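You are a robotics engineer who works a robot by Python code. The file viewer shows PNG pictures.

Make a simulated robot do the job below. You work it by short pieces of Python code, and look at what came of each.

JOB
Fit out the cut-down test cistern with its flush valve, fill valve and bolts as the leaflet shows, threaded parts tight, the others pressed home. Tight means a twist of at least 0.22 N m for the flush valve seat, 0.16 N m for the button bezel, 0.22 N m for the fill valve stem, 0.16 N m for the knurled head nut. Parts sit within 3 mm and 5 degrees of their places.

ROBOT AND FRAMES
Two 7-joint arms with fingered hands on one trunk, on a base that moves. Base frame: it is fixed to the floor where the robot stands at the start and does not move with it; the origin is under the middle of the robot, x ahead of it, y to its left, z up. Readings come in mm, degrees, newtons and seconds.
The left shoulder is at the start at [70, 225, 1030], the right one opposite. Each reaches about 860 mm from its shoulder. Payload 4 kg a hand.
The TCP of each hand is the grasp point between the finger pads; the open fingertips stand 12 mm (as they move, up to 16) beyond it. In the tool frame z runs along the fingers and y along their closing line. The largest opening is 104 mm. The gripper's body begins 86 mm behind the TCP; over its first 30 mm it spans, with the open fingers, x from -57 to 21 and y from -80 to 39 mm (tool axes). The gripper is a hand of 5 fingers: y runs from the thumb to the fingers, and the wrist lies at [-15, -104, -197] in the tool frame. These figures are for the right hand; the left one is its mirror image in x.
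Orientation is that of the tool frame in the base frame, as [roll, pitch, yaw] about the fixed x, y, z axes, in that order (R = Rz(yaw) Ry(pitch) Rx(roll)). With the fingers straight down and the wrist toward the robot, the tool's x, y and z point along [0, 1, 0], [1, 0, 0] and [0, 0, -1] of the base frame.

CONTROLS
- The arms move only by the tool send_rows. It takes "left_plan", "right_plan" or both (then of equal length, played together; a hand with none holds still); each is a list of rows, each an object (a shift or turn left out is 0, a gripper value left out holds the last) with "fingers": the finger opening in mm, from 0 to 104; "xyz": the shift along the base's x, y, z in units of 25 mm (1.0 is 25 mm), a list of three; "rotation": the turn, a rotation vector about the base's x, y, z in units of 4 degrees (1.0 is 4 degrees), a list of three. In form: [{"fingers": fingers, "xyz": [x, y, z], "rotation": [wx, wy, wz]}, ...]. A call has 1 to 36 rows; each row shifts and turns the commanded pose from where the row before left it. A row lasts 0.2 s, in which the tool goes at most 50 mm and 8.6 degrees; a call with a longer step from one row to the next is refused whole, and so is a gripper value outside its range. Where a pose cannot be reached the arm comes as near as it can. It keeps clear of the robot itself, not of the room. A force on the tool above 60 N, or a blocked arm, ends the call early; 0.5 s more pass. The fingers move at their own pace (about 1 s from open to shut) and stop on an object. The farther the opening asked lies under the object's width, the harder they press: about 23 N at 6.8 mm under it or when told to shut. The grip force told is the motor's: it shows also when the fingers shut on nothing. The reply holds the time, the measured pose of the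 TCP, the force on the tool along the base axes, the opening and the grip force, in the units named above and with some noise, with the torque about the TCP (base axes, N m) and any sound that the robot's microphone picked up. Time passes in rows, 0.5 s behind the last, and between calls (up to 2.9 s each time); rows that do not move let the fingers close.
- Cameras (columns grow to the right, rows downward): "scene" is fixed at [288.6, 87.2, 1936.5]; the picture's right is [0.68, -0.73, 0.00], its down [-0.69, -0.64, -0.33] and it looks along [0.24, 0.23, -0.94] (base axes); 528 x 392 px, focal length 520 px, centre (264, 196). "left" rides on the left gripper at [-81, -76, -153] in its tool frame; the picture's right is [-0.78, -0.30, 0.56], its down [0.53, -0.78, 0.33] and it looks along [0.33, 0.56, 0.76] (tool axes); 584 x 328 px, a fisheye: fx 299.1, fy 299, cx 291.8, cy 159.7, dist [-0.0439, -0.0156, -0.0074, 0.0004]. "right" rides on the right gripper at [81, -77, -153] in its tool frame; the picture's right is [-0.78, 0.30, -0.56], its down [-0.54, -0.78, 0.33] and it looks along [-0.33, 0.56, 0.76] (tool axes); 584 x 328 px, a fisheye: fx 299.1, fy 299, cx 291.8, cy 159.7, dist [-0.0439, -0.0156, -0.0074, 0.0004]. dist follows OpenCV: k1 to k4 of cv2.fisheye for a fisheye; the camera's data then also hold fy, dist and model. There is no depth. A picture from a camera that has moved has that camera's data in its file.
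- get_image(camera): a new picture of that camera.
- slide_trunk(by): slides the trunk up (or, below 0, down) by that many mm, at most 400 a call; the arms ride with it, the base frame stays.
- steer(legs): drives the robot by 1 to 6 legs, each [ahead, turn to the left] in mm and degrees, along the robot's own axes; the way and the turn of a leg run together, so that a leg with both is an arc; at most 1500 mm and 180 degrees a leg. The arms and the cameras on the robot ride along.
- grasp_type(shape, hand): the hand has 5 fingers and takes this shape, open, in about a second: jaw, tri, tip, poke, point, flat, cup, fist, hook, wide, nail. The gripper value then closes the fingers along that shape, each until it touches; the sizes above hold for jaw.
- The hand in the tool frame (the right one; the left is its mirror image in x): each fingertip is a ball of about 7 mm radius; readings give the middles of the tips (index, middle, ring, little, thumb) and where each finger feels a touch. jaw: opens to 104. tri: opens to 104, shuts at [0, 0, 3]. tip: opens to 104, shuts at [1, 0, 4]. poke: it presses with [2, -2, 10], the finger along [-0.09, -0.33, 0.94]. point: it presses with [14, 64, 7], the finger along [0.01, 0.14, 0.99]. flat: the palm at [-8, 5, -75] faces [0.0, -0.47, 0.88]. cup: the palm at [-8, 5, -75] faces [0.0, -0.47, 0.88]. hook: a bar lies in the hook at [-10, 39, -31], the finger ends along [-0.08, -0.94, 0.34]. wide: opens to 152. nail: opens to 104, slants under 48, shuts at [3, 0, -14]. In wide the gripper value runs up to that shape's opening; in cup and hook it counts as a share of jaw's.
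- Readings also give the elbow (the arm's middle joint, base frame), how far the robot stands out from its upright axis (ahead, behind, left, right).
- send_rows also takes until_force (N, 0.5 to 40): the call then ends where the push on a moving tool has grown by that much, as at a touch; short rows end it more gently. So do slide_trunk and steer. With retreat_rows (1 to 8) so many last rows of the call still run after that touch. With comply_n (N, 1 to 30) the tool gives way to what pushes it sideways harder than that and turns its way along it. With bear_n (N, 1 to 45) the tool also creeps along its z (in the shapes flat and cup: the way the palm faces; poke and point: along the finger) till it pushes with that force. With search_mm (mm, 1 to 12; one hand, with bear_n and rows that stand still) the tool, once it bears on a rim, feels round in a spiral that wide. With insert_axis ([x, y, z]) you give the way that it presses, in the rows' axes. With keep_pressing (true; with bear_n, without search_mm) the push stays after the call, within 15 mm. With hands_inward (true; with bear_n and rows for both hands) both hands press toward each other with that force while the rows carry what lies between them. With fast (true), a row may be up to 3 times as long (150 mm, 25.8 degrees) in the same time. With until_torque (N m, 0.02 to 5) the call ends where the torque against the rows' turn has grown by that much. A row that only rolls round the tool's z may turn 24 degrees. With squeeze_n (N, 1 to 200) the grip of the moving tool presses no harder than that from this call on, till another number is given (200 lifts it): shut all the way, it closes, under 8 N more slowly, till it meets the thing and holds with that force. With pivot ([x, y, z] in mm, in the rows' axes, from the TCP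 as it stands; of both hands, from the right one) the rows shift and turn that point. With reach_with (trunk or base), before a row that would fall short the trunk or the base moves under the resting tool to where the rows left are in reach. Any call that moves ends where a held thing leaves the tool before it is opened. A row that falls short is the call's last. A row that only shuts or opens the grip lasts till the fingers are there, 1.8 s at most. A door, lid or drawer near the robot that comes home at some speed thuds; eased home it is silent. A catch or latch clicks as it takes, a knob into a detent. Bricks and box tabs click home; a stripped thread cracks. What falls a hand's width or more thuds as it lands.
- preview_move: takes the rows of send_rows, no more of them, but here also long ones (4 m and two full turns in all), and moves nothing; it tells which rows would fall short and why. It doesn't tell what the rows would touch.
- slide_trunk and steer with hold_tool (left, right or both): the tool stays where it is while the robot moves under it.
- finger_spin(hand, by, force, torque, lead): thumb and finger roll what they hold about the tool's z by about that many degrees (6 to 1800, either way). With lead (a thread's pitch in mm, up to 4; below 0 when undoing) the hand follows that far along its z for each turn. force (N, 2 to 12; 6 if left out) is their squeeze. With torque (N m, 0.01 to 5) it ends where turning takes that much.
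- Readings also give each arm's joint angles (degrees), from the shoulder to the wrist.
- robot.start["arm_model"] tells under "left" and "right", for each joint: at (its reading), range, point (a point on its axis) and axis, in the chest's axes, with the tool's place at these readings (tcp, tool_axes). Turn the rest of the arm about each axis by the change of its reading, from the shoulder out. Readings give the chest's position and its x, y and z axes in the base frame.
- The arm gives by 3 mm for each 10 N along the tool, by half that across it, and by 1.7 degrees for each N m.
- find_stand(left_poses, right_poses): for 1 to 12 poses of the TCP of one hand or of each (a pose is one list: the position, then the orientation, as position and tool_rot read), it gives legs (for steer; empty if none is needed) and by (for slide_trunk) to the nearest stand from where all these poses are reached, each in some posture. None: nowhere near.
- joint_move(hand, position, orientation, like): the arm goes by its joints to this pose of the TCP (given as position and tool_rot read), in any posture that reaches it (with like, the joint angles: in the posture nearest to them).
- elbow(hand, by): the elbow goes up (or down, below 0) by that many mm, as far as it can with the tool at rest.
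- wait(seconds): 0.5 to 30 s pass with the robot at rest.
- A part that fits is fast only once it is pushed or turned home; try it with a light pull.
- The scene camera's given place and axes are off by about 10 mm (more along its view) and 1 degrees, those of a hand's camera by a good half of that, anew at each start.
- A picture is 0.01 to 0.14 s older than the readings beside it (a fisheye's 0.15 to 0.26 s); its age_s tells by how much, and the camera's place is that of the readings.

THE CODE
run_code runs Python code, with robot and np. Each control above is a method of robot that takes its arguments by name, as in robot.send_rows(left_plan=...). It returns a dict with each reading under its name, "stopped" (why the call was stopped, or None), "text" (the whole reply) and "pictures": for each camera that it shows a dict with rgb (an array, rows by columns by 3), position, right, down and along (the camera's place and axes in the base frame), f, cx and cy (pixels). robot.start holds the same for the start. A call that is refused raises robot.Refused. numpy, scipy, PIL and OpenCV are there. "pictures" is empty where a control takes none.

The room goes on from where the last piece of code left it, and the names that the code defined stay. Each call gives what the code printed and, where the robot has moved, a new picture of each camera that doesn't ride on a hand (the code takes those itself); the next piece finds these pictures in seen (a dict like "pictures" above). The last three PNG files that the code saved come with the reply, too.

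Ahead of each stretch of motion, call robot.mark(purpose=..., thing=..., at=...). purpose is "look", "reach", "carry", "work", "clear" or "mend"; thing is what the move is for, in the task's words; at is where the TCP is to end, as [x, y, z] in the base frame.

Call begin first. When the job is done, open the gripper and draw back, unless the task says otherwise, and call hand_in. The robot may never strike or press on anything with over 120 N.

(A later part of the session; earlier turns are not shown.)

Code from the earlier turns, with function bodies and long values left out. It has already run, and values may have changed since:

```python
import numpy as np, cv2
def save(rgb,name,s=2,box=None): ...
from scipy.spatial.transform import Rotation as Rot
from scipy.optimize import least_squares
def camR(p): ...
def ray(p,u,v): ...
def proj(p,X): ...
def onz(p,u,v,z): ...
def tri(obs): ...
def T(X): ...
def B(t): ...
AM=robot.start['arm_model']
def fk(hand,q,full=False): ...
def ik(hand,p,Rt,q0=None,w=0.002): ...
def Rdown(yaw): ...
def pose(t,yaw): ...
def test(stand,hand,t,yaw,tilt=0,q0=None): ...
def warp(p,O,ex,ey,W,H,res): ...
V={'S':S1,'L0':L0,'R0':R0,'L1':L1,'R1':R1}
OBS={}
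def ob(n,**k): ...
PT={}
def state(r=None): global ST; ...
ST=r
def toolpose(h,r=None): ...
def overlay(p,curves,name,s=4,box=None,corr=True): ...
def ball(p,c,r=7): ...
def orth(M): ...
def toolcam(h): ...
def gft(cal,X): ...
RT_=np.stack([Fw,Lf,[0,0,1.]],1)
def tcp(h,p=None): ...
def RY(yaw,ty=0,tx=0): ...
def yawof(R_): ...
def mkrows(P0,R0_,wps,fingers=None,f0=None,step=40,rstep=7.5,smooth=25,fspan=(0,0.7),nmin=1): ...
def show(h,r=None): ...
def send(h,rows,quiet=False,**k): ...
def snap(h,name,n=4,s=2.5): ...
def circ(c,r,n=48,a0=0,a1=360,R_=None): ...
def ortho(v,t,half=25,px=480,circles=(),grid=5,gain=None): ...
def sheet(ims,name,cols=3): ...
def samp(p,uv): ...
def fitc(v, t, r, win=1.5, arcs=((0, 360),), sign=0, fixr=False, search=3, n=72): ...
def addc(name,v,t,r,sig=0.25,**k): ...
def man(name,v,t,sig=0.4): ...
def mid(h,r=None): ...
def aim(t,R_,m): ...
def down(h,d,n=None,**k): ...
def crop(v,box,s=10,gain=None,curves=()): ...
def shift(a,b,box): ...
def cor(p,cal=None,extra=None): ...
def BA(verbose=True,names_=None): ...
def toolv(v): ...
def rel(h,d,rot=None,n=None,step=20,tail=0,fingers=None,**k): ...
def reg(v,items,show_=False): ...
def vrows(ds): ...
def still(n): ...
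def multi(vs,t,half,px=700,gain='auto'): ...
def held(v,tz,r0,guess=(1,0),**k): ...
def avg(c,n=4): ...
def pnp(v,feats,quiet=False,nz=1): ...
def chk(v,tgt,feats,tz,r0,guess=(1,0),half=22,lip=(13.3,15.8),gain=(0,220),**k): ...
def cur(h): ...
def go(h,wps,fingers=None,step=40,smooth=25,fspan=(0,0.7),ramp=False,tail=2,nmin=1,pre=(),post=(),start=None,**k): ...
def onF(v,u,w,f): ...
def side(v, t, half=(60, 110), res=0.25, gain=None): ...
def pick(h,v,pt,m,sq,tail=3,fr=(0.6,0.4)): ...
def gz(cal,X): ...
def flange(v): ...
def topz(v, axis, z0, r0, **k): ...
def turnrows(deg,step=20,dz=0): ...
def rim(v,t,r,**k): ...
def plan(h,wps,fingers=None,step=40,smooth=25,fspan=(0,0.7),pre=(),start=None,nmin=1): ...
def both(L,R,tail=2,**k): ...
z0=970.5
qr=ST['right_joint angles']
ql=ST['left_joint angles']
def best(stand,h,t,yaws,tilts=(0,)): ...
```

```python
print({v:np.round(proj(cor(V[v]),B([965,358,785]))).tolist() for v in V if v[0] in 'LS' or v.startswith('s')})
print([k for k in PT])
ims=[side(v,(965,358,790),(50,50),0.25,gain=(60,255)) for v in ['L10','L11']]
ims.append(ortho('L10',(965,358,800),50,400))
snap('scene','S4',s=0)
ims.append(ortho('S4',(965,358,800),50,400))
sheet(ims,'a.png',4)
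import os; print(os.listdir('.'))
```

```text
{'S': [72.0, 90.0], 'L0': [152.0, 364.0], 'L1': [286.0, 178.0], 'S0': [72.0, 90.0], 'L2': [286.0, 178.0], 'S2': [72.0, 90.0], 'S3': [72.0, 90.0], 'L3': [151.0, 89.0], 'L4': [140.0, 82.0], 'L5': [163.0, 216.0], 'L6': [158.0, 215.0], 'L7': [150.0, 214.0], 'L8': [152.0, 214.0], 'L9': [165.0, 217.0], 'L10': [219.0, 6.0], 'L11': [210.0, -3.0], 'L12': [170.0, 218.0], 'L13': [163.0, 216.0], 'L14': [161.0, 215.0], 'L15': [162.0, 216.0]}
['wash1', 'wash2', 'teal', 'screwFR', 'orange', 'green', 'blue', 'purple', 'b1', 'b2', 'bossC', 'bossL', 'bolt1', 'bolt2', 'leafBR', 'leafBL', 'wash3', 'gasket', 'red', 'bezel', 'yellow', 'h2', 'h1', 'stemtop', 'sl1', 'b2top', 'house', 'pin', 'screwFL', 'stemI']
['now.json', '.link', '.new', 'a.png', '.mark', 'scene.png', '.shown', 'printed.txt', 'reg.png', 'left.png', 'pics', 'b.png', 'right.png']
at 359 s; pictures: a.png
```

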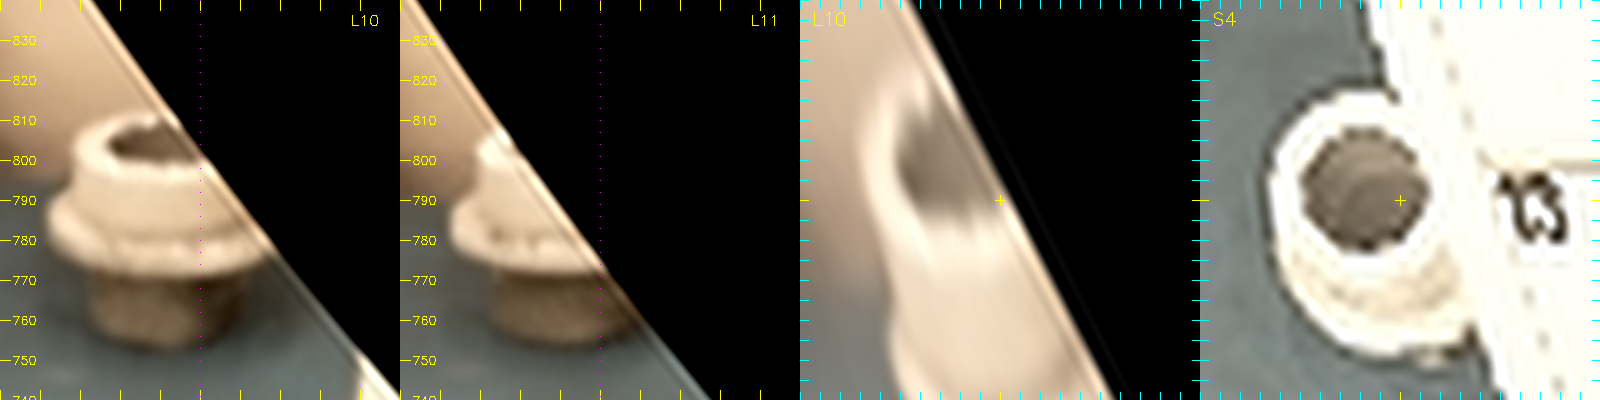

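```python
def bq(stand,h,t,y,tl=0):
    q,e=test(stand,h,t,y,tl,qr if h=='right' else ql); return (round(float(e),1),[int(a) for a in q])
for x0,y0,hd in ((240,-116.3,0.3),(250,-116.3,0.3),(240,-100,0)):
  for zc in (1050,1100,1150):
    st=(x0,y0,hd,zc)
    print(st,'purple',bq(st,'right',(1012,-426,772),0),'seat',bq(st,'left',(965,367,799),-20),bq(st,'left',(965,367,860),-20))
for zc in (1100,1200,1300,1400):
    st=(240,-116.3,0.3,zc)
    print(zc)
    for y in (-40,0,40,80): print('   R nut',y,bq(st,'right',(565.5,25.3,985),y),' R boss',bq(st,'right',(561,-135,825),y), 'R top',bq(st,'right',(561,-135,1040),y))
    for y in (20,-20,-60): print('   L boss',y,bq(st,'left',(561,-135,825),y),' L top',bq(st,'left',(561,-135,1040),y))
```

```text
(240, -116.3, 0.3, 1050) purple (0.0, [74, 29, -68, 42, 61, -53, 14]) seat (2.2, [80, 30, -29, 8, 62, -63, -53]) (0.7, [86, 30, -30, 9, 59, -69, -49])
(240, -116.3, 0.3, 1100) purple (0.0, [69, 26, -63, 37, 58, -49, 11]) seat (6.4, [75, 29, -26, 7, 63, -58, -56]) (1.6, [81, 30, -30, 8, 63, -64, -52])
(240, -116.3, 0.3, 1150) purple (0.0, [66, 21, -60, 27, 59, -42, 5]) seat (13.6, [70, 28, -22, 7, 62, -53, -59]) (5.3, [76, 29, -30, 7, 66, -59, -55])
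(250, -116.3, 0.3, 1050) purple (0.0, [73, 31, -67, 48, 60, -54, 17]) seat (0.0, [74, 35, -38, 22, 72, -65, -45]) (0.0, [81, 38, -47, 25, 76, -69, -41])
(250, -116.3, 0.3, 1100) purple (0.0, [67, 28, -61, 43, 56, -50, 14]) seat (0.5, [74, 30, -20, 10, 57, -61, -55]) (0.0, [75, 36, -40, 23, 73, -66, -44])
(250, -116.3, 0.3, 1150) purple (0.0, [64, 24, -62, 35, 57, -44, 10]) seat (7.5, [70, 29, -21, 7, 61, -55, -59]) (0.1, [73, 31, -27, 14, 64, -62, -52])
(240, -100, 0, 1050) purple (0.0, [74, 29, -68, 40, 63, -52, 11]) seat (0.0, [75, 34, -39, 22, 71, -64, -44]) (0.0, [81, 36, -47, 24, 75, -69, -39])
(240, -100, 0, 1100) purple (0.0, [69, 25, -62, 34, 60, -48, 7]) seat (0.6, [74, 28, -23, 9, 59, -60, -54]) (0.0, [76, 35, -41, 23, 72, -65, -42])
(240, -100, 0, 1150) purple (0.0, [67, 19, -57, 23, 59, -42, 0]) seat (7.7, [70, 28, -24, 7, 64, -54, -57]) (0.2, [73, 30, -27, 14, 63, -61, -50])
1100
   R nut -40 (0.0, [133, -21, -99, 95, 110, -95, 147])  R boss (0.0, [105, -4, -115, 128, 80, -96, 171]) R top (0.0, [144, 6, -100, 124, 115, -92, 144])
   R nut 0 (0.0, [127, -10, -95, 112, 88, -85, 122])  R boss (0.0, [97, 9, -114, 140, 49, -96, 135]) R top (0.0, [134, 20, -91, 136, 96, -86, 115])
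   R nut 40 (0.0, [114, 2, -90, 120, 73, -72, 85])  R boss (2.4, [69, 34, -92, 143, 34, -82, 69]) R top (0.0, [117, 35, -80, 139, 89, -74, 70])
   R nut 80 (0.0, [99, 10, -82, 116, 84, -61, 31])  R boss (0.0, [60, 42, -78, 135, 62, -62, 11]) R top (0.0, [100, 40, -70, 131, 104, -68, 16])
   L boss 20 (0.0, [101, -5, -112, 128, 68, -97, 155])  L top (0.0, [140, 5, -95, 124, 105, -89, 132])
   L boss -20 (0.0, [89, 13, -108, 138, 40, -90, 110])  L top (0.0, [127, 20, -87, 134, 89, -80, 97])
   L boss -60 (0.0, [65, 31, -86, 137, 43, -71, 45])  L top (0.0, [109, 31, -77, 132, 91, -68, 48])
1200
   R nut -40 (0.1, [103, -22, -99, 97, 86, -108, 157])  R boss (0.0, [78, 0, -118, 120, 56, -108, 166]) R top (0.0, [133, 0, -107, 129, 103, -86, 159])
   R nut 0 (0.0, [108, -14, -101, 114, 70, -91, 130])  R boss (0.0, [49, 22, -98, 131, 9, -108, 101]) R top (0.0, [123, 13, -102, 142, 77, -84, 130])
   R nut 40 (0.0, [95, 0, -97, 122, 53, -77, 89])  R boss (0.0, [31, 35, -75, 134, 13, -77, 46]) R top (9.1, [98, 32, -86, 143, 66, -78, 75])
   R nut 80 (0.0, [82, 10, -86, 118, 65, -62, 31])  R boss (0.0, [38, 40, -72, 127, 49, -60, -2]) R top (0.0, [86, 42, -77, 137, 85, -63, 17])
   L boss 20 (0.0, [-11, -10, -52, 120, -50, -99, 50])  L top (0.0, [128, -1, -103, 130, 91, -86, 146])
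   L boss -20 (0.0, [9, 14, -62, 129, -10, -94, 42])  L top (0.0, [115, 14, -98, 140, 68, -80, 110])
   L boss -60 (0.0, [38, 31, -78, 128, 27, -68, 28])  L top (0.0, [95, 31, -86, 139, 69, -67, 53])
1300
   R nut -40 (0.0, [82, -22, -106, 93, 68, -111, 157])  R boss (0.0, [45, 10, -104, 106, 18, -114, 141]) R top (0.0, [109, -4, -114, 128, 83, -94, 170])
   R nut 0 (0.0, [81, -12, -107, 110, 46, -101, 125])  R boss (0.0, [19, 24, -81, 117, -13, -91, 82]) R top (0.0, [101, 9, -113, 141, 53, -94, 136])
   R nut 40 (0.0, [68, 3, -97, 118, 30, -84, 77])  R boss (0.0, [15, 33, -70, 120, 3, -62, 38]) R top (5.9, [72, 33, -90, 143, 39, -82, 69])
   R nut 80 (0.0, [60, 11, -86, 114, 49, -64, 21])  R boss (0.0, [24, 36, -69, 113, 44, -51, -14]) R top (0.0, [64, 42, -78, 136, 65, -62, 12])
   L boss 20 (0.0, [0, 3, -62, 107, -35, -96, 75])  L top (0.0, [105, -5, -111, 129, 71, -95, 154])
   L boss -20 (0.0, [5, 18, -64, 115, -14, -75, 48])  L top (0.1, [84, 15, -101, 139, 41, -95, 105])
   L boss -60 (0.0, [17, 28, -67, 114, 20, -57, 11])  L top (0.0, [68, 31, -85, 138, 46, -72, 46])
1400
   R nut -40 (0.0, [56, -19, -106, 83, 39, -114, 146])  R boss (0.1, [11, 8, -75, 88, -20, -98, 113]) R top (0.0, [82, 0, -118, 121, 60, -106, 168])
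   R nut 0 (0.0, [42, -4, -95, 100, 5, -105, 97])  R boss (0.0, [4, 19, -69, 98, -25, -71, 77]) R top (0.0, [64, 18, -109, 133, 21, -106, 115])
   R nut 40 (0.0, [31, 6, -81, 108, 5, -80, 48])  R boss (0.0, [8, 28, -67, 101, -2, -45, 36]) R top (0.0, [37, 36, -79, 136, 15, -79, 50])
   R nut 80 (0.0, [40, 11, -81, 104, 38, -61, 6])  R boss (0.0, [21, 31, -73, 94, 46, -37, -25]) R top (0.0, [41, 41, -73, 128, 51, -60, 0])
   L boss 20 (0.0, [-2, 2, -59, 88, -38, -79, 84])  L top (0.0, [-11, -11, -52, 122, -51, -101, 48])
   L boss -20 (0.0, [4, 17, -66, 97, -19, -58, 56])  L top (0.0, [15, 15, -65, 131, -6, -98, 46])
   L boss -60 (0.0, [10, 23, -65, 96, 18, -42, 2])  L top (0.0, [42, 32, -79, 130, 29, -69, 31])
at 359 s; pictures: none, as the robot has not moved
```

```python
q=cor(V['S4']); print(T(q['position']))
def ray(v,u,w,z):
    q=cor(V[v]); 
    s=least_squares(lambda x:proj(q,B([x[0],x[1],z]))-np.array([u,w]),[500,0]); return np.round(s.x,1)
for (u,w) in [(270,327),(185,365),(300,345),(330,385),(255,365),(250,335)]:
    print((u,w),[ (z,ray('S4',u,w,z).tolist()) for z in (300,1100,1200,1300)])
a=crop('S4',(120,280,420,392),5)
b=crop('S',(120,280,420,392),5)
sheet([a,b],'a.png',1)
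```

```text
[ 271.3 -127.7 1948.4]
(270, 327) [(300, [421.4, -150.0]), (1100, [348.6, -139.2]), (1200, [339.5, -137.8]), (1300, [330.4, -136.5])]
(185, 365) [(300, [310.4, 106.6]), (1100, [291.4, -7.1]), (1200, [289.1, -21.3]), (1300, [286.7, -35.5])]
(300, 345) [(300, [367.8, -241.2]), (1100, [321.0, -186.1]), (1200, [315.1, -179.2]), (1300, [309.3, -172.3])]
(330, 385) [(300, [253.0, -327.8]), (1100, [261.9, -230.7]), (1200, [263.0, -218.5]), (1300, [264.1, -206.4])]
(255, 365) [(300, [310.0, -104.2]), (1100, [291.2, -115.6]), (1200, [288.9, -117.0]), (1300, [286.6, -118.4])]
(250, 335) [(300, [397.6, -88.5]), (1100, [336.3, -107.5]), (1200, [328.7, -109.9]), (1300, [321.0, -112.3])]
at 359 s; pictures: a.png
```

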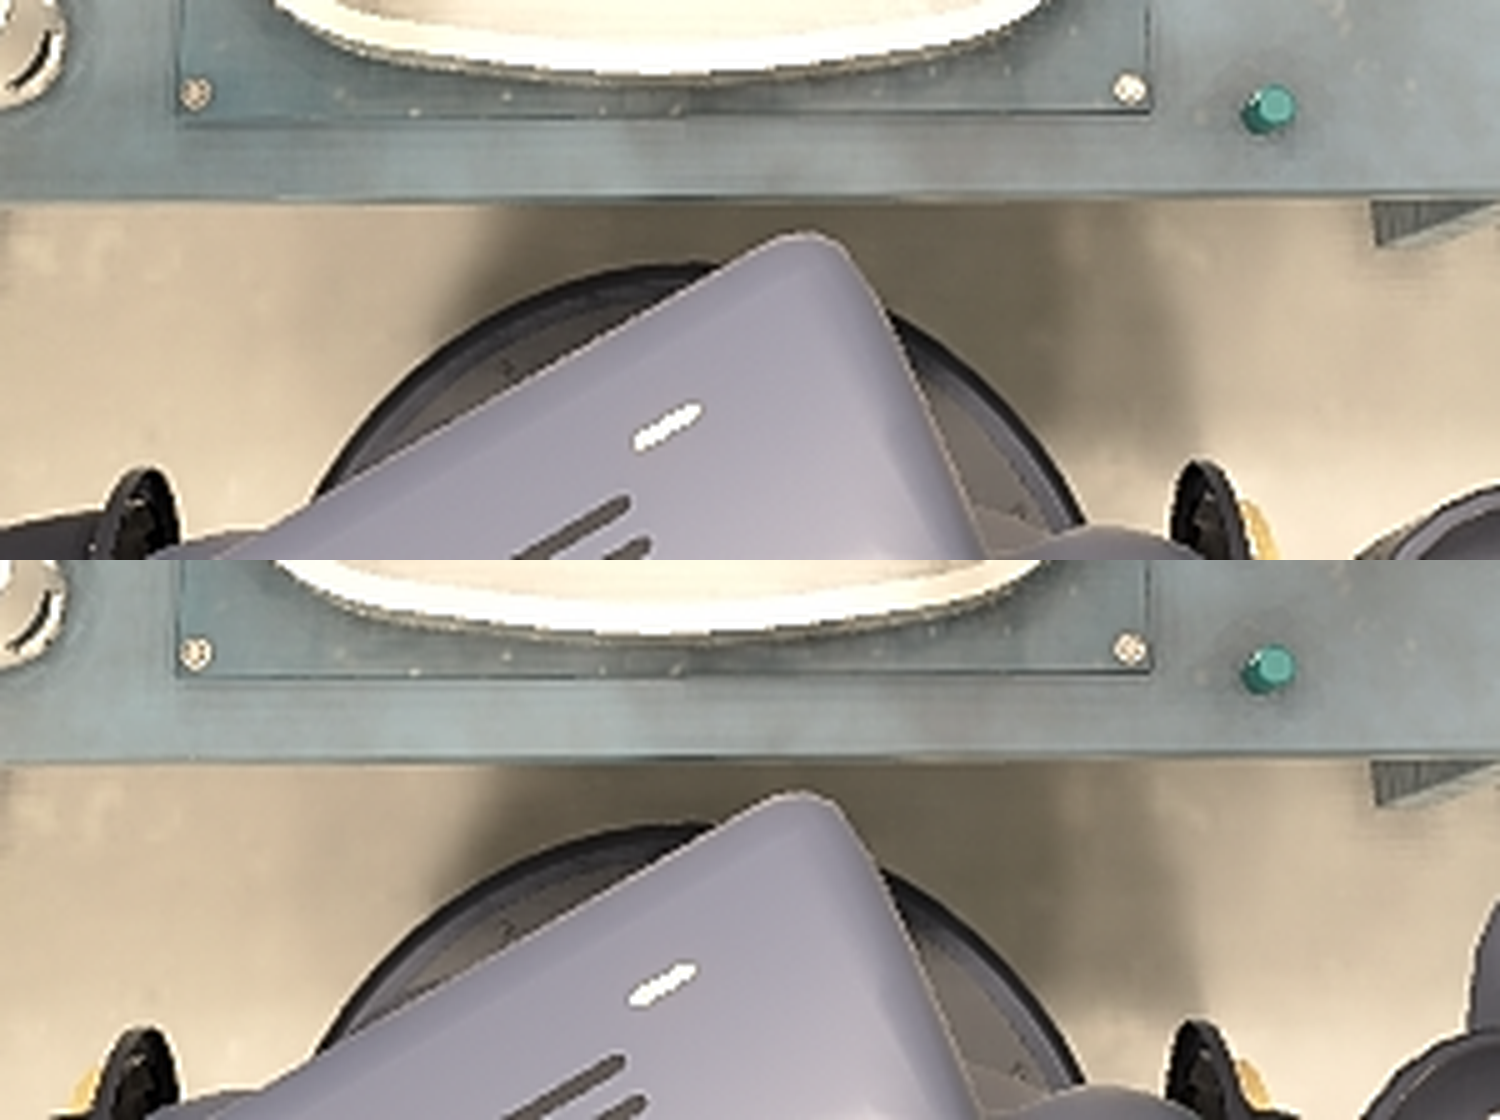

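```python
def pose(t,R_): return list(map(float,B(np.array(t,float))))+Rot.from_matrix(R_).as_euler('xyz',degrees=True).tolist()
r=robot.find_stand(left_poses=[pose((965,367,799),RY(-20)),pose((965,367,850),RY(-20))],right_poses=[pose((1012,-426,772),RY(0)),pose((1012,-426,810),RY(0))])
print(r['text'][:600])
print([k for k in V][:12])
ims=[V[k]['rgb'] for k in ('L0','R0') if k in V]
sheet([cv2.resize(i,None,fx=1.5,fy=1.5) for i in ims],'a.png',2)
```

```text
legs: [[0.0, 18.4], [237.2, 0.0], [0.0, -18.4]]
by: -100.0
['S', 'L0', 'R0', 'L1', 'R1', 'R2', 'S0', 'R3', 'R4', 'R5', 'R6', 'R7']
at 359 s; pictures: scene, a.png
```

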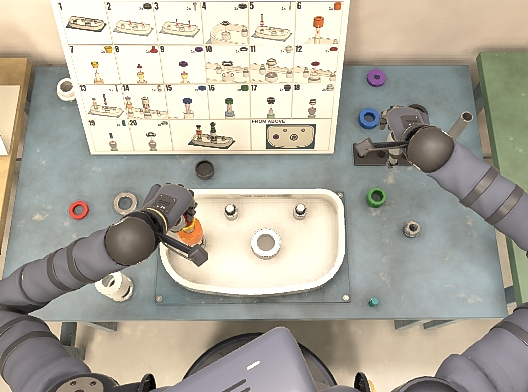

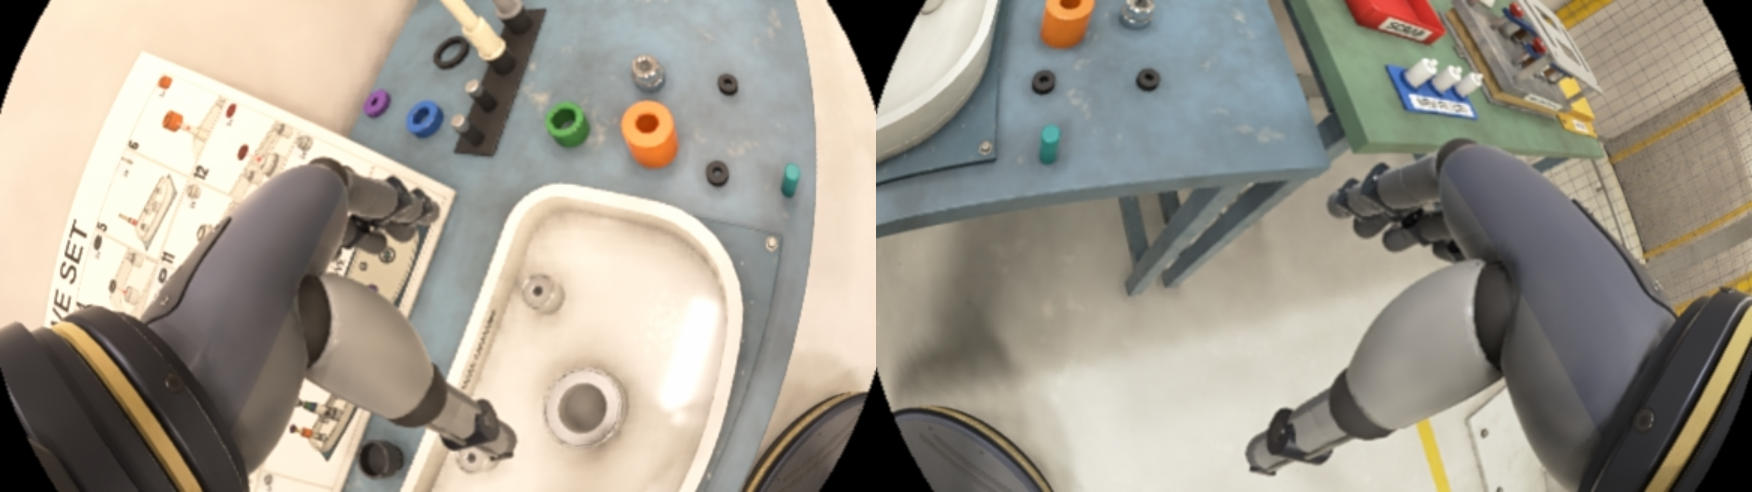

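```python
def pv(h,wps,quiet=False):
    P_,R_=cur(h); rows=[]
    for t,y in wps:
        R2=RY(y) if np.isscalar(y) else y; X=B(np.array(t,float))
        rows.append({'xyz':((X-P_)/25).tolist(),'rotation':(np.degrees(Rot.from_matrix(R2@R_.T).as_rotvec())/4).tolist()}); P_,R_=X,R2
    r=robot.preview_move(**{h+'_plan':rows}); print(h,wps[-1][0],r['text'][:420].replace('\n',' | '))
for dx,dz in ((95,130),(105,130),(95,180)):
    pv('left',[((600,200,1020),-20),((965-dx,367,799+dz),-20)])
    pv('right',[((1012-dx,-426,772+dz),0)])
```

```text
left (870, 367, 929) left hand would fall short: row 2 (row 2: the arm is stretched; short by 6.0 mm and 0.0 degrees; the last pose is in reach with the trunk moved by -50.0 mm; with reach_with the robot looks for a place from which the rows are in reach) | left fingertips at the last pose, as now bent (base frame): [[390.0, 860.0, 924.0], [383.0, 876.0, 925.0], [367.0, 887.0, 994.0], [360.0, 897.0, 998.0], [372.0, 861.0, 925.0]]
right (917, -426, 902) every row is in reach | right fingertips at the last pose, as now bent (base frame): [[983.0, 355.0, 898.0], [994.0, 341.0, 898.0], [971.0, 298.0, 957.0], [979.0, 288.0, 964.0], [928.0, 291.0, 899.0]]
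left (860, 367, 929) every row is in reach | left fingertips at the last pose, as now bent (base frame): [[382.0, 853.0, 924.0], [375.0, 869.0, 925.0], [359.0, 880.0, 994.0], [353.0, 890.0, 998.0], [365.0, 854.0, 925.0]]
right (907, -426, 902) every row is in reach | right fingertips at the last pose, as now bent (base frame): [[976.0, 348.0, 898.0], [987.0, 335.0, 898.0], [964.0, 291.0, 957.0], [971.0, 281.0, 964.0], [921.0, 284.0, 899.0]]
left (870, 367, 979) left hand would fall short: row 2 (row 2: the arm is stretched; short by 3.0 mm and 0.0 degrees; another posture of the arm reaches the last pose; with reach_with the robot looks for a place from which the rows are in reach) | left fingertips at the last pose, as now bent (base frame): [[390.0, 860.0, 974.0], [383.0, 876.0, 975.0], [367.0, 887.0, 1044.0], [360.0, 897.0, 1048.0], [372.0, 861.0, 975.0]]
right (917, -426, 952) every row is in reach | right fingertips at the last pose, as now bent (base frame): [[983.0, 355.0, 948.0], [994.0, 341.0, 948.0], [971.0, 298.0, 1007.0], [979.0, 288.0, 1014.0], [928.0, 291.0, 949.0]]
at 359 s; pictures: scene
```

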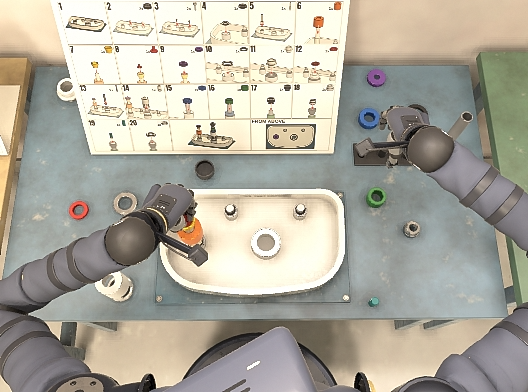

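```python
robot.mark(purpose='clear',thing='red diaphragm',at=list(B([640,330,1040])))
P0,R0_=cur('left')
pre=[{'fingers':22},{'xyz':[0,0,0]},{'xyz':[0,0,0.4]}]
rows=plan('left',[((565,26,1040),-20),((600,150,1060),-20),((640,340,1050),-20)],fingers=72,fspan=(0.35,0.9),pre=pre,start=(P0+[0,0,10],R0_),smooth=40)
r=send('left',rows+still(1))
```

```text
left T [ 640.7  340.3 1049.7] yaw -20.1 z-axis [-0.4 -0.1] F [-0.3  0.4  0.5] Tq [0.04, 0.02, -0.01] open 69.6 grip 0.1 stopped None
   tips [-8.9, 43.4, 3.6] [-0.1, -43.1, 3.0] q [ 25  82 -11 101  91 -69  -8] {"left joints allow a turn about the tool's z of": [150.0, -90.0]}
at 363 s; pictures: scene
```

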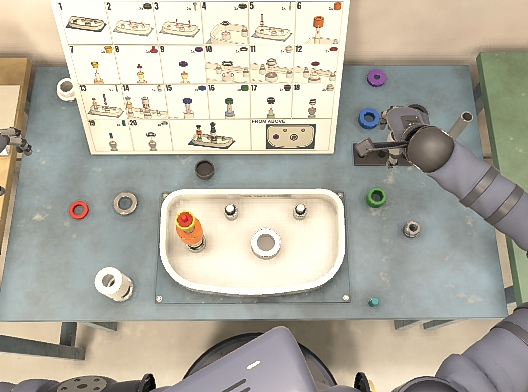

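```python
snap('right','R76',n=6,s=2.5)
snap('left','L16',n=6,s=2.5)
snap('scene','S5',n=6,s=0)
sheet([crop('S5',(330,0,528,130),7,gain=(40,255))],'a.png',1)
```

```text
at 363 s; pictures: right.png, left.png, a.png
```

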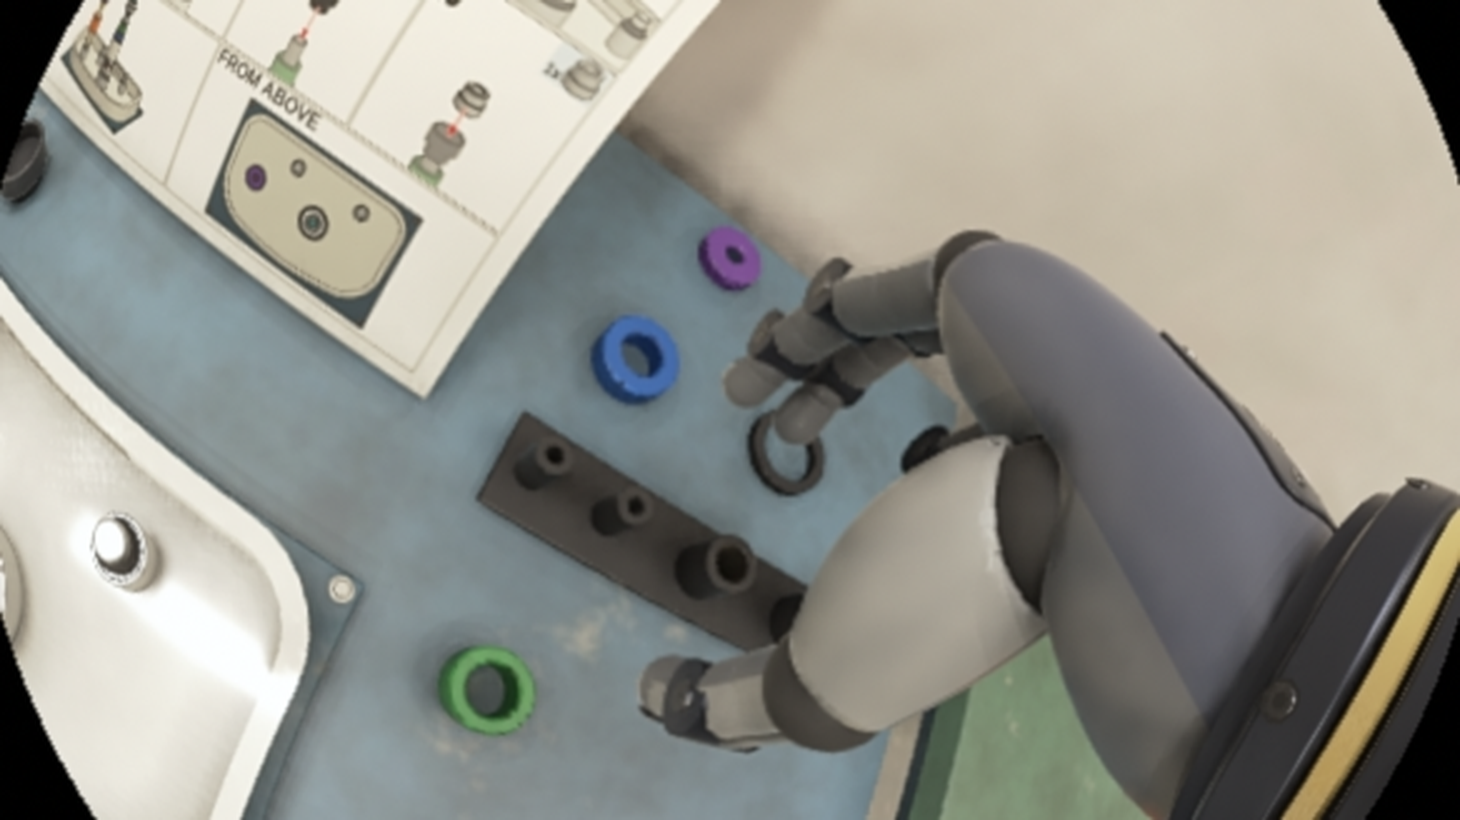

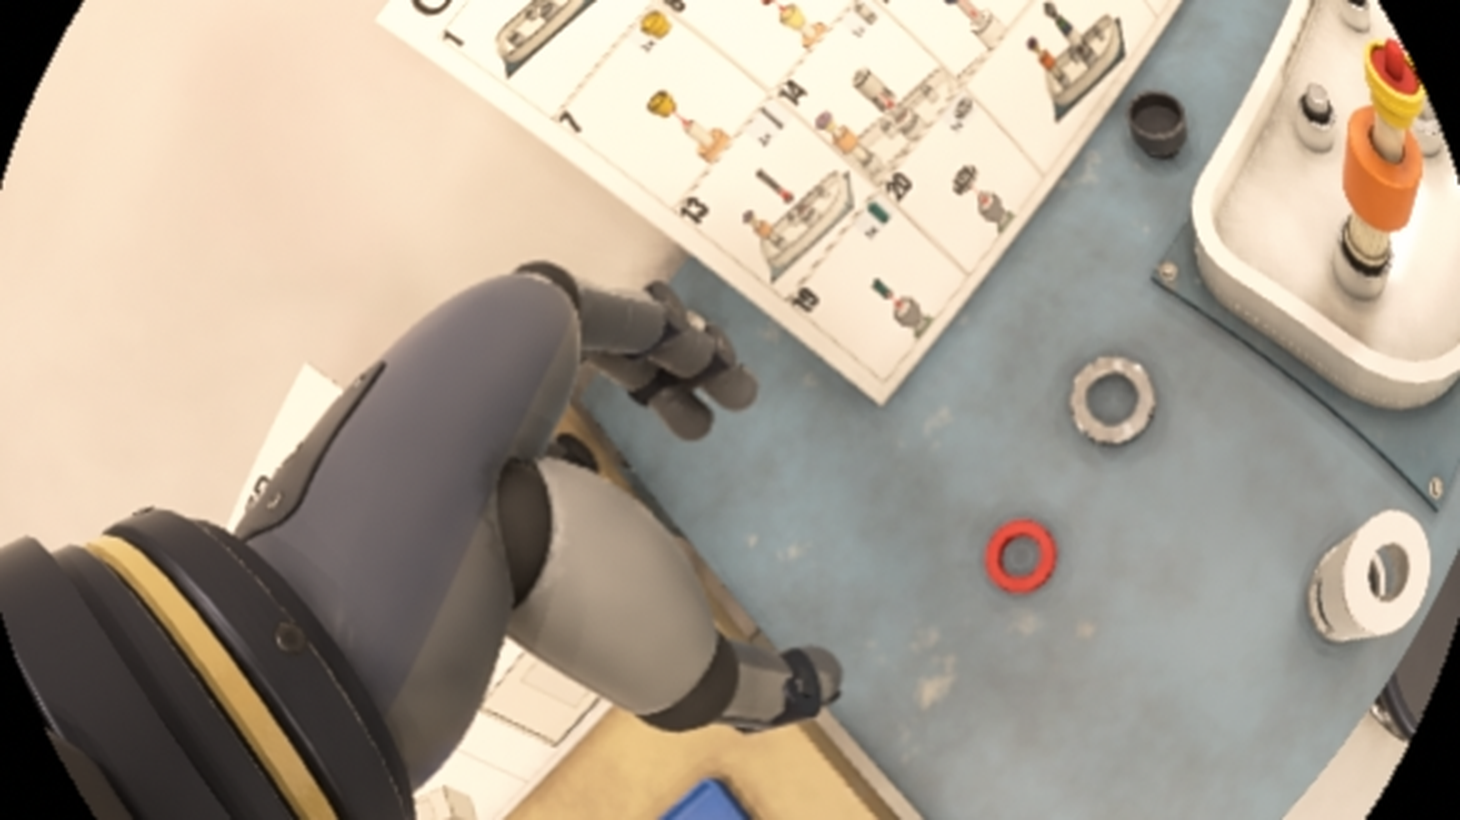

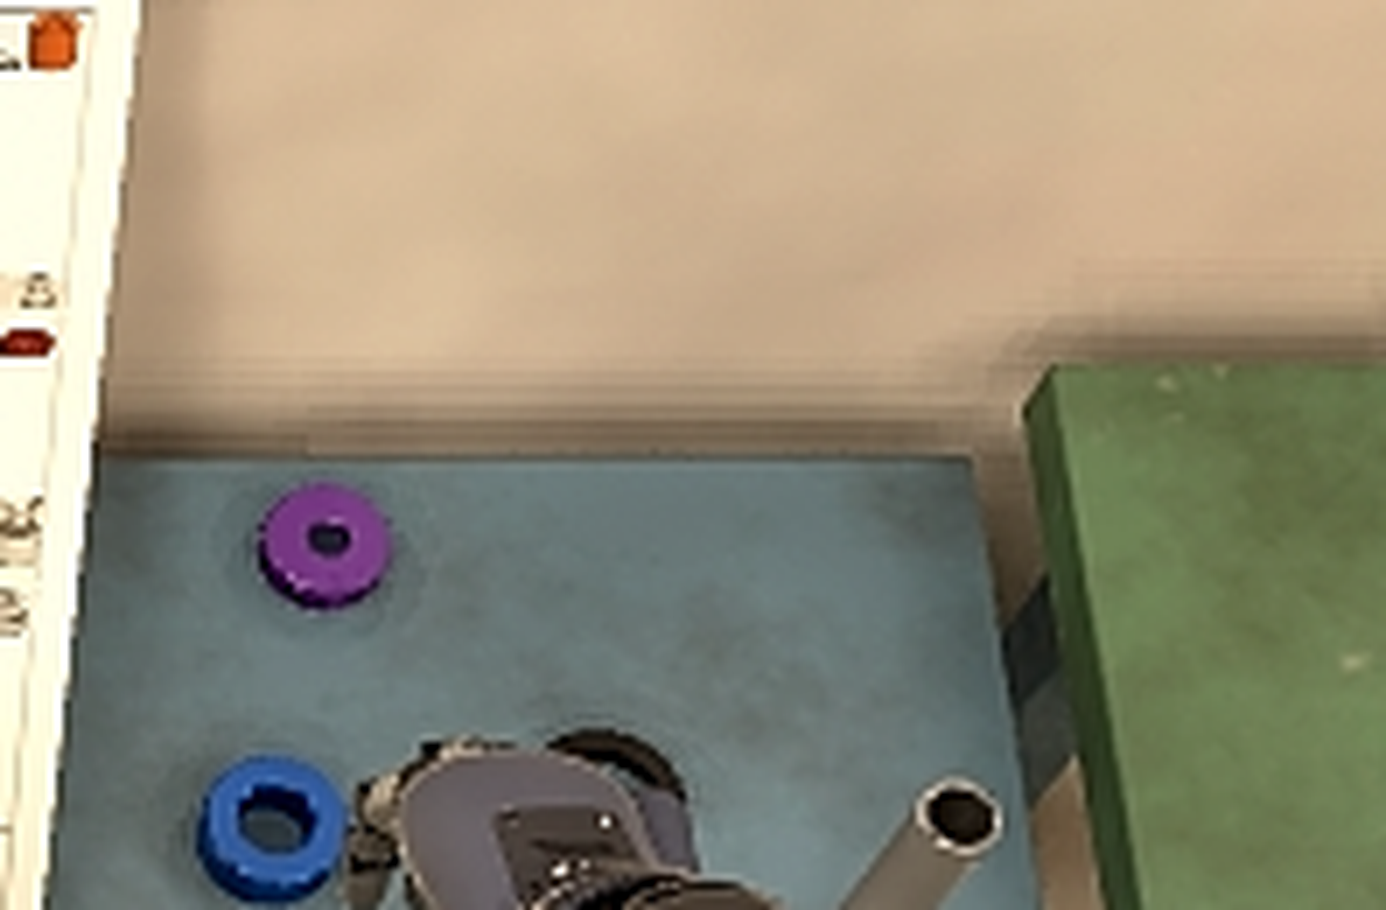

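```python
for u in (350,400,460): print(ray('S5',u,65.0,759.5))
from scipy.ndimage import gaussian_filter
def wallimg(v,d,L0=-800,L1=-340,z0=800,z1=1150,res=3):
    q=cor(V[v]); 
    Lf_,Z=np.meshgrid(np.arange(L1,L0,-res),np.arange(z1,z0,-res))
    X=np.stack([np.full_like(Lf_,d,dtype=float),Lf_,Z],-1)@RT_.T
    uv=proj(q,X.reshape(-1,3)).reshape(X.shape[:2]+(2,)).astype(np.float32)
    return cv2.remap(V[v]['rgb'].astype(np.float32),uv[...,0],uv[...,1],cv2.INTER_LINEAR)
cands=[v for v in V if v[0]=='R']
good=[]
for v in cands:
    uv=proj(cor(V[v]),B([1060,-500,950]))
    if 30<uv[0]<550 and 10<uv[1]<300: good.append((v,np.round(uv).tolist(),np.round(T(V[v]['position'])).tolist()))
print(good)
def enh(im):
    g=im.mean(2); g=gaussian_filter(g,1.0)-gaussian_filter(g,12); return np.clip(128+g*25,0,255).astype(np.uint8)[...,None].repeat(3,2)
ims=[cv2.resize(enh(wallimg(v,1060)),None,fx=3,fy=3) for v in ['S5','R76','L0']]
sheet(ims,'a.png',3)
```

```text
[1056.9 -360.1]
[1056.8 -493. ]
[1056.8 -652.6]
[('R1', [386.0, 106.0], [552.0, -189.0, 1282.0]), ('R5', [510.0, 62.0], [563.0, -132.0, 973.0]), ('R6', [517.0, 58.0], [562.0, -133.0, 956.0]), ('R7', [518.0, 57.0], [563.0, -135.0, 956.0]), ('R8', [517.0, 58.0], [561.0, -134.0, 956.0]), ('R9', [518.0, 59.0], [561.0, -134.0, 954.0]), ('R10', [517.0, 59.0], [561.0, -133.0, 957.0]), ('R11', [515.0, 57.0], [560.0, -135.0, 954.0]), ('R12', [517.0, 59.0], [560.0, -134.0, 959.0]), ('R13', [519.0, 59.0], [561.0, -133.0, 955.0]), ('R14', [518.0, 59.0], [562.0, -133.0, 956.0]), ('R15', [513.0, 61.0], [561.0, -132.0, 968.0]), ('R16', [514.0, 58.0], [563.0, -137.0, 958.0]), ('R17', [513.0, 60.0], [561.0, -135.0, 968.0]), ('R18', [516.0, 59.0], [561.0, -132.0, 960.0]), ('R19', [513.0, 60.0], [562.0, -136.0, 974.0]), ('R20', [513.0, 60.0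], [562.0, -136.0, 974.0]), ('R21', [517.0, 57.0], [560.0, -135.0, 955.0]), ('R22', [512.0, 60.0], [561.0, -134.0, 970.0]), ('R30', [492.0, 42.0], [722.0, -293.0, 981.0]), ('R31', [504.0, 34.0], [723.0, -294.0, 960.0]), ('R32', [495.0, 72.0], [563.0, -133.0, 1022.0]), ('R33', [500.0, 69.0], [558.0, -135.0, 1009.0]), ('R34', [510.0, 61.0], [560.0, -137.0, 980.0]), ('R35', [509.0, 61.0], [560.0, -138.0, 976.0]), ('R36', [509.0, 60.0], [561.0, -139.0, 979.0]), ('R37', [504.0, 67.0], [561.0, -134.0, 997.0]), ('R38', [510.0, 63.0], [561.0, -134.0, 981.0]), ('R39', [511.0, 64.0], [561.0, -133.0, 979.0]), ('R40', [509.0, 64.0], [562.0, -133.0, 985.0]), ('R41', [505.0, 67.0], [561.0, -133.0, 994.0]), ('R42', [506.0, 67.0], [560.0, -134.0, 990.0]), ('R43', [504.0, 68.0], [561.0, -134.0, 995.0]), ('R44', [508.0, 65.0], [560.0, -134.0, 984.0]), ('R45', [468.0, 42.0], [723.0, -299.0, 949.0]), ('R46', [482.0, 38.0], [723.0, -300.0, 928.0]), ('R47', [483.0, 189.0], [540.0, 55.0, 986.0]), ('R48', [497.0, 186.0], [539.0, 54.0, 946.0]), ('R49', [544.0, 162.0], [546.0, 9.0, 990.0]), ('R50', [544.0, 164.0], [548.0, 12.0, 996.0]), ('R51', [549.0, 161.0], [547.0, 11.0, 980.0]), ('R57', [357.0, 29.0], [722.0, -412.0, 1114.0]), ('R58', [374.0, 18.0], [721.0, -407.0, 1086.0]), ('R59', [346.0, 41.0], [722.0, -408.0, 1137.0]), ('R75', [401.0, 63.0], [643.0, -301.0, 1141.0]), ('R76', [401.0, 63.0], [643.0, -301.0, 1141.0])]
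at 363 s; pictures: a.png
```

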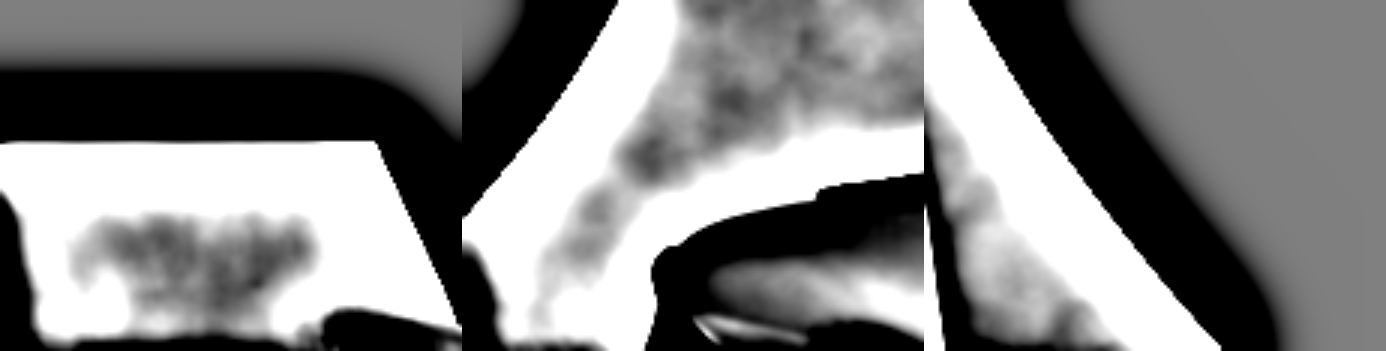

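```python
from scipy.ndimage import binary_erosion
def wallhp(v):
    im=V[v]['rgb'].astype(np.float32); R_,G_,B_=im[...,0],im[...,1],im[...,2]
    g=im.mean(2); sd=np.sqrt(np.maximum(gaussian_filter(g*g,1.2)-gaussian_filter(g,1.2)**2,0))
    m=(R_>G_+4)&(G_>B_+3)&(g>130)&(g<238)&(sd<3)
    m=binary_erosion(m,iterations=3).astype(np.float32)
    return np.log(g+1),m
WH={v:wallhp(v) for v in ['S5','R1','R76','R57','R59','R30','R5','R47','R19']}
def wimg(v,d,L0=-1100,L1=-340,z0=830,z1=1200,res=4):
    q=cor(V[v]); Lf_,Z=np.meshgrid(np.arange(L1,L0,-res),np.arange(z1,z0,-res))
    X=np.stack([np.full_like(Lf_,d,dtype=float),Lf_,Z],-1)@RT_.T
    uv=proj(q,X.reshape(-1,3)).reshape(X.shape[:2]+(2,)).astype(np.float32)
    g=cv2.remap(WH[v][0],uv[...,0],uv[...,1],cv2.INTER_LINEAR); m=(cv2.remap(WH[v][1],uv[...,0],uv[...,1],cv2.INTER_LINEAR)>0.99).astype(float)
    a=gaussian_filter(g*m,1.2)/(gaussian_filter(m,1.2)+1e-6); w=gaussian_filter(m,5); b=gaussian_filter(g*m,5)/(w+1e-6)
    return (a-b)*m,(m>0)&(w>0.85)
for a,b in [('S5','R1'),('S5','R76'),('R1','R76'),('R76','R57'),('R1','R57'),('R76','R5'),('R76','R30'),('R1','R5')]:
    out=[]
    for d in range(1040,1161,10):
        A,ma=wimg(a,d); B_,mb=wimg(b,d); m=ma&mb
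        out.append(round(float(np.corrcoef(A[m],B_[m])[0,1]),2) if m.sum()>50 else None)
    print(a,b,m.sum(),out)
ims=[cv2.resize(np.clip(128+wimg(v,1070)[0]*8000,0,255).astype(np.uint8)[...,None].repeat(3,2),None,fx=3,fy=3) for v in ['S5','R1','R76','R57','R5','R30']]
sheet(ims,'a.png',3)
```

```text
S5 R1 105 [0.3, 0.52, 0.7, 0.78, 0.78, 0.68, 0.55, 0.4, 0.26, 0.18, -0.13, -0.58, -0.84]
S5 R76 245 [-0.06, 0.27, 0.63, 0.82, 0.78, 0.61, 0.28, -0.04, -0.23, -0.27, -0.26, -0.27, -0.3]
R1 R76 5237 [0.54, 0.65, 0.75, 0.82, 0.86, 0.87, 0.85, 0.8, 0.74, 0.66, 0.57, 0.48, 0.38]
R76 R57 7677 [0.69, 0.71, 0.72, 0.72, 0.71, 0.7, 0.68, 0.67, 0.65, 0.62, 0.58, 0.54, 0.5]
R1 R57 3316 [0.46, 0.66, 0.8, 0.86, 0.88, 0.84, 0.75, 0.63, 0.52, 0.39, 0.3, 0.22, 0.17]
R76 R5 5868 [0.56, 0.67, 0.75, 0.8, 0.77, 0.69, 0.58, 0.45, 0.31, 0.19, 0.08, -0.01, -0.06]
R76 R30 3825 [0.43, 0.45, 0.51, 0.56, 0.55, 0.5, 0.44, 0.38, 0.29, 0.2, 0.12, 0.06, 0.01]
R1 R5 2139 [0.43, 0.49, 0.6, 0.66, 0.62, 0.53, 0.41, 0.3, 0.22, 0.21, 0.21, 0.2, 0.19]
at 363 s; pictures: a.png
```

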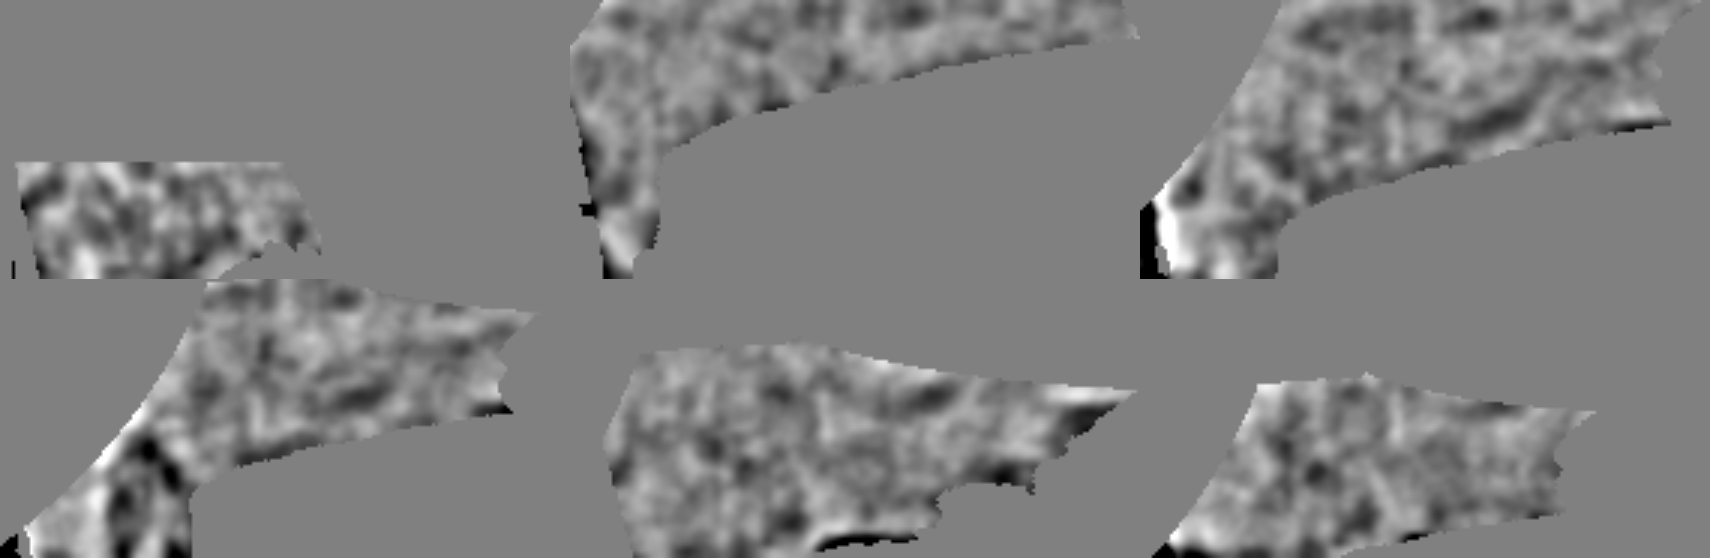

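```python
def fprof(v,x0,y0=-90,y1=90,z0=-130,z1=20,res=0.25):
    q=cor(V[v]); P_,Rc=toolv(v)
    Y,Z=np.meshgrid(np.arange(y0,y1,res),np.arange(z0,z1,res))
    X=P_+np.stack([np.full_like(Y,x0),Y,Z],-1)@Rc.T
    uv=proj(q,X.reshape(-1,3)).reshape(X.shape[:2]+(2,)).astype(np.float32)
    im=np.ascontiguousarray(cv2.remap(V[v]['rgb'],uv[...,0],uv[...,1],cv2.INTER_CUBIC))
    for y in range(y0,y1,10):
        a=int((y-y0)/res); cv2.line(im,(a,0),(a,im.shape[0]),(0,255,255) if y%50==0 else (120,200,200),1); cv2.putText(im,str(y),(a+2,12),0,0.35,(255,0,0),1)
    for z in range(z0,z1,10):
        a=int((z-z0)/res); cv2.putText(im,str(z),(0,a+4),0,0.35,(255,0,0),1)
    return im
print(V['R76']['tips'])
sheet([fprof('R76',8.5)],'a.png',1)
```

```text
[[  8.7  41.1   4.1]
 [ -8.9  40.4   3.4]
 [-25.6  -7.7 -54.9]
 [-36.7  -7.9 -62.3]
 [ -0.2 -43.2   2.4]]
at 363 s; pictures: a.png
```

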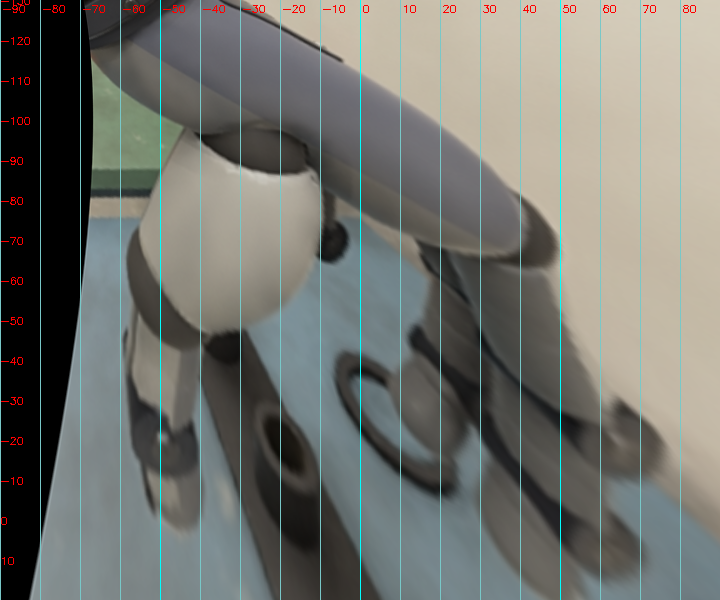

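```python
robot.mark(purpose='reach',thing='knurled head nut',at=list(B([800,-425,858])))
r=state(robot.slide_trunk(by=-130)); print(r['stopped'],r['chest position'],r['right_elbow'],T(np.array(r['right_position'])),T(np.array(r['left_position'])))
if r['stopped'] is None:
    r=state(robot.steer(legs=[[100,-4]])); print(r['stopped'],r['robot x, y, heading'],r.get('heard'))
    print(T(np.array(list(r['robot x, y, heading'][:2])+[0])),r['chest position'])
    show('right'); show('left')
```

```text
None [186.0, 16.4, 1071.2] [713.9, -175.5, 1047.7] [ 721.  -381.9  859. ] [640.9 340.3 919.4]
None [261.8, 79.9, 39.5] None
[ 245.1 -121.8    0. ] [261.8, 83.8, 1072.4]
right T [ 802.1 -424.3  857.4] yaw -3.7 z-axis [-0.4 -0.3] F [-0.4  0.2  0.8] Tq [0.01, 0.0, -0.01] open 67.4 grip 0.1 stopped None
   tips [8.7, 41.1, 4.1] [-0.2, -43.2, 2.4] q [ 82  60 -83 109  57 -68  54] {}
left T [772.1 301.4 918.6] yaw -24.2 z-axis [-0.5  0. ] F [-0.3  0.7 -0.7] Tq [0.01, 0.03, 0.0] open 69.6 grip 0.0 stopped None
   tips [-8.9, 43.4, 3.6] [-0.1, -43.1, 3.0] q [ 25  82 -11 101  91 -69  -8] {}
at 367 s; pictures: scene
```

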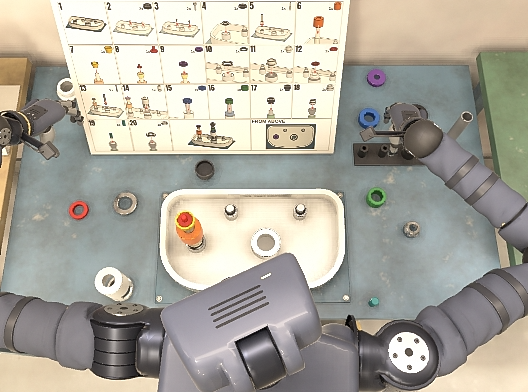

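```python
snap('right','R77',n=5); snap('left','L17',n=5)
print({n:list(OBS[n].keys()) for n in ('purple','blue','gasket','green','red','bezel')})
ims=[side('R77',(1012.3,-426.3,768),(35,25),0.16),side('R77',(893,-397.8,770),(35,25),0.16),side('R77',(904,-520,765),(35,25),0.16),side('L17',(965,367,785),(35,35),0.16)]
sheet(ims,'a.png',4)
```

```text
{'purple': ['S', 'L0', 'R30', 'R45', 'R57'], 'blue': ['R1', 'R45', 'R57', 'S0'], 'gasket': ['L0', 'R1', 'R57', 'S0'], 'green': ['L0', 'R1', 'R2', 'S0', 'R57'], 'red': ['S', 'L1', 'R60', 'R66', 'R72', 'L5'], 'bezel': ['S', 'R1', 'L1', 'R54', 'R60']}
Traceback (most recent call last):
  File "code138", line 4, in <module>
    sheet(ims,'a.png',4)
    ~~~~~^^^^^^^^^^^^^^^
  File "code14", line 26, in sheet
    Image.fromarray(np.vstack([np.hstack(ims[i:i+cols]) for i in range(0,len(ims),cols)])).save(name)
                               ~~~~~~~~~^^^^^^^^^^^^^^^
ValueError: all the input array dimensions except for the concatenation axis must match exactly, but along dimension 0, the array at index 0 has size 312 and the array at index 3 has size 437
at 367 s; pictures: right.png, left.png
```

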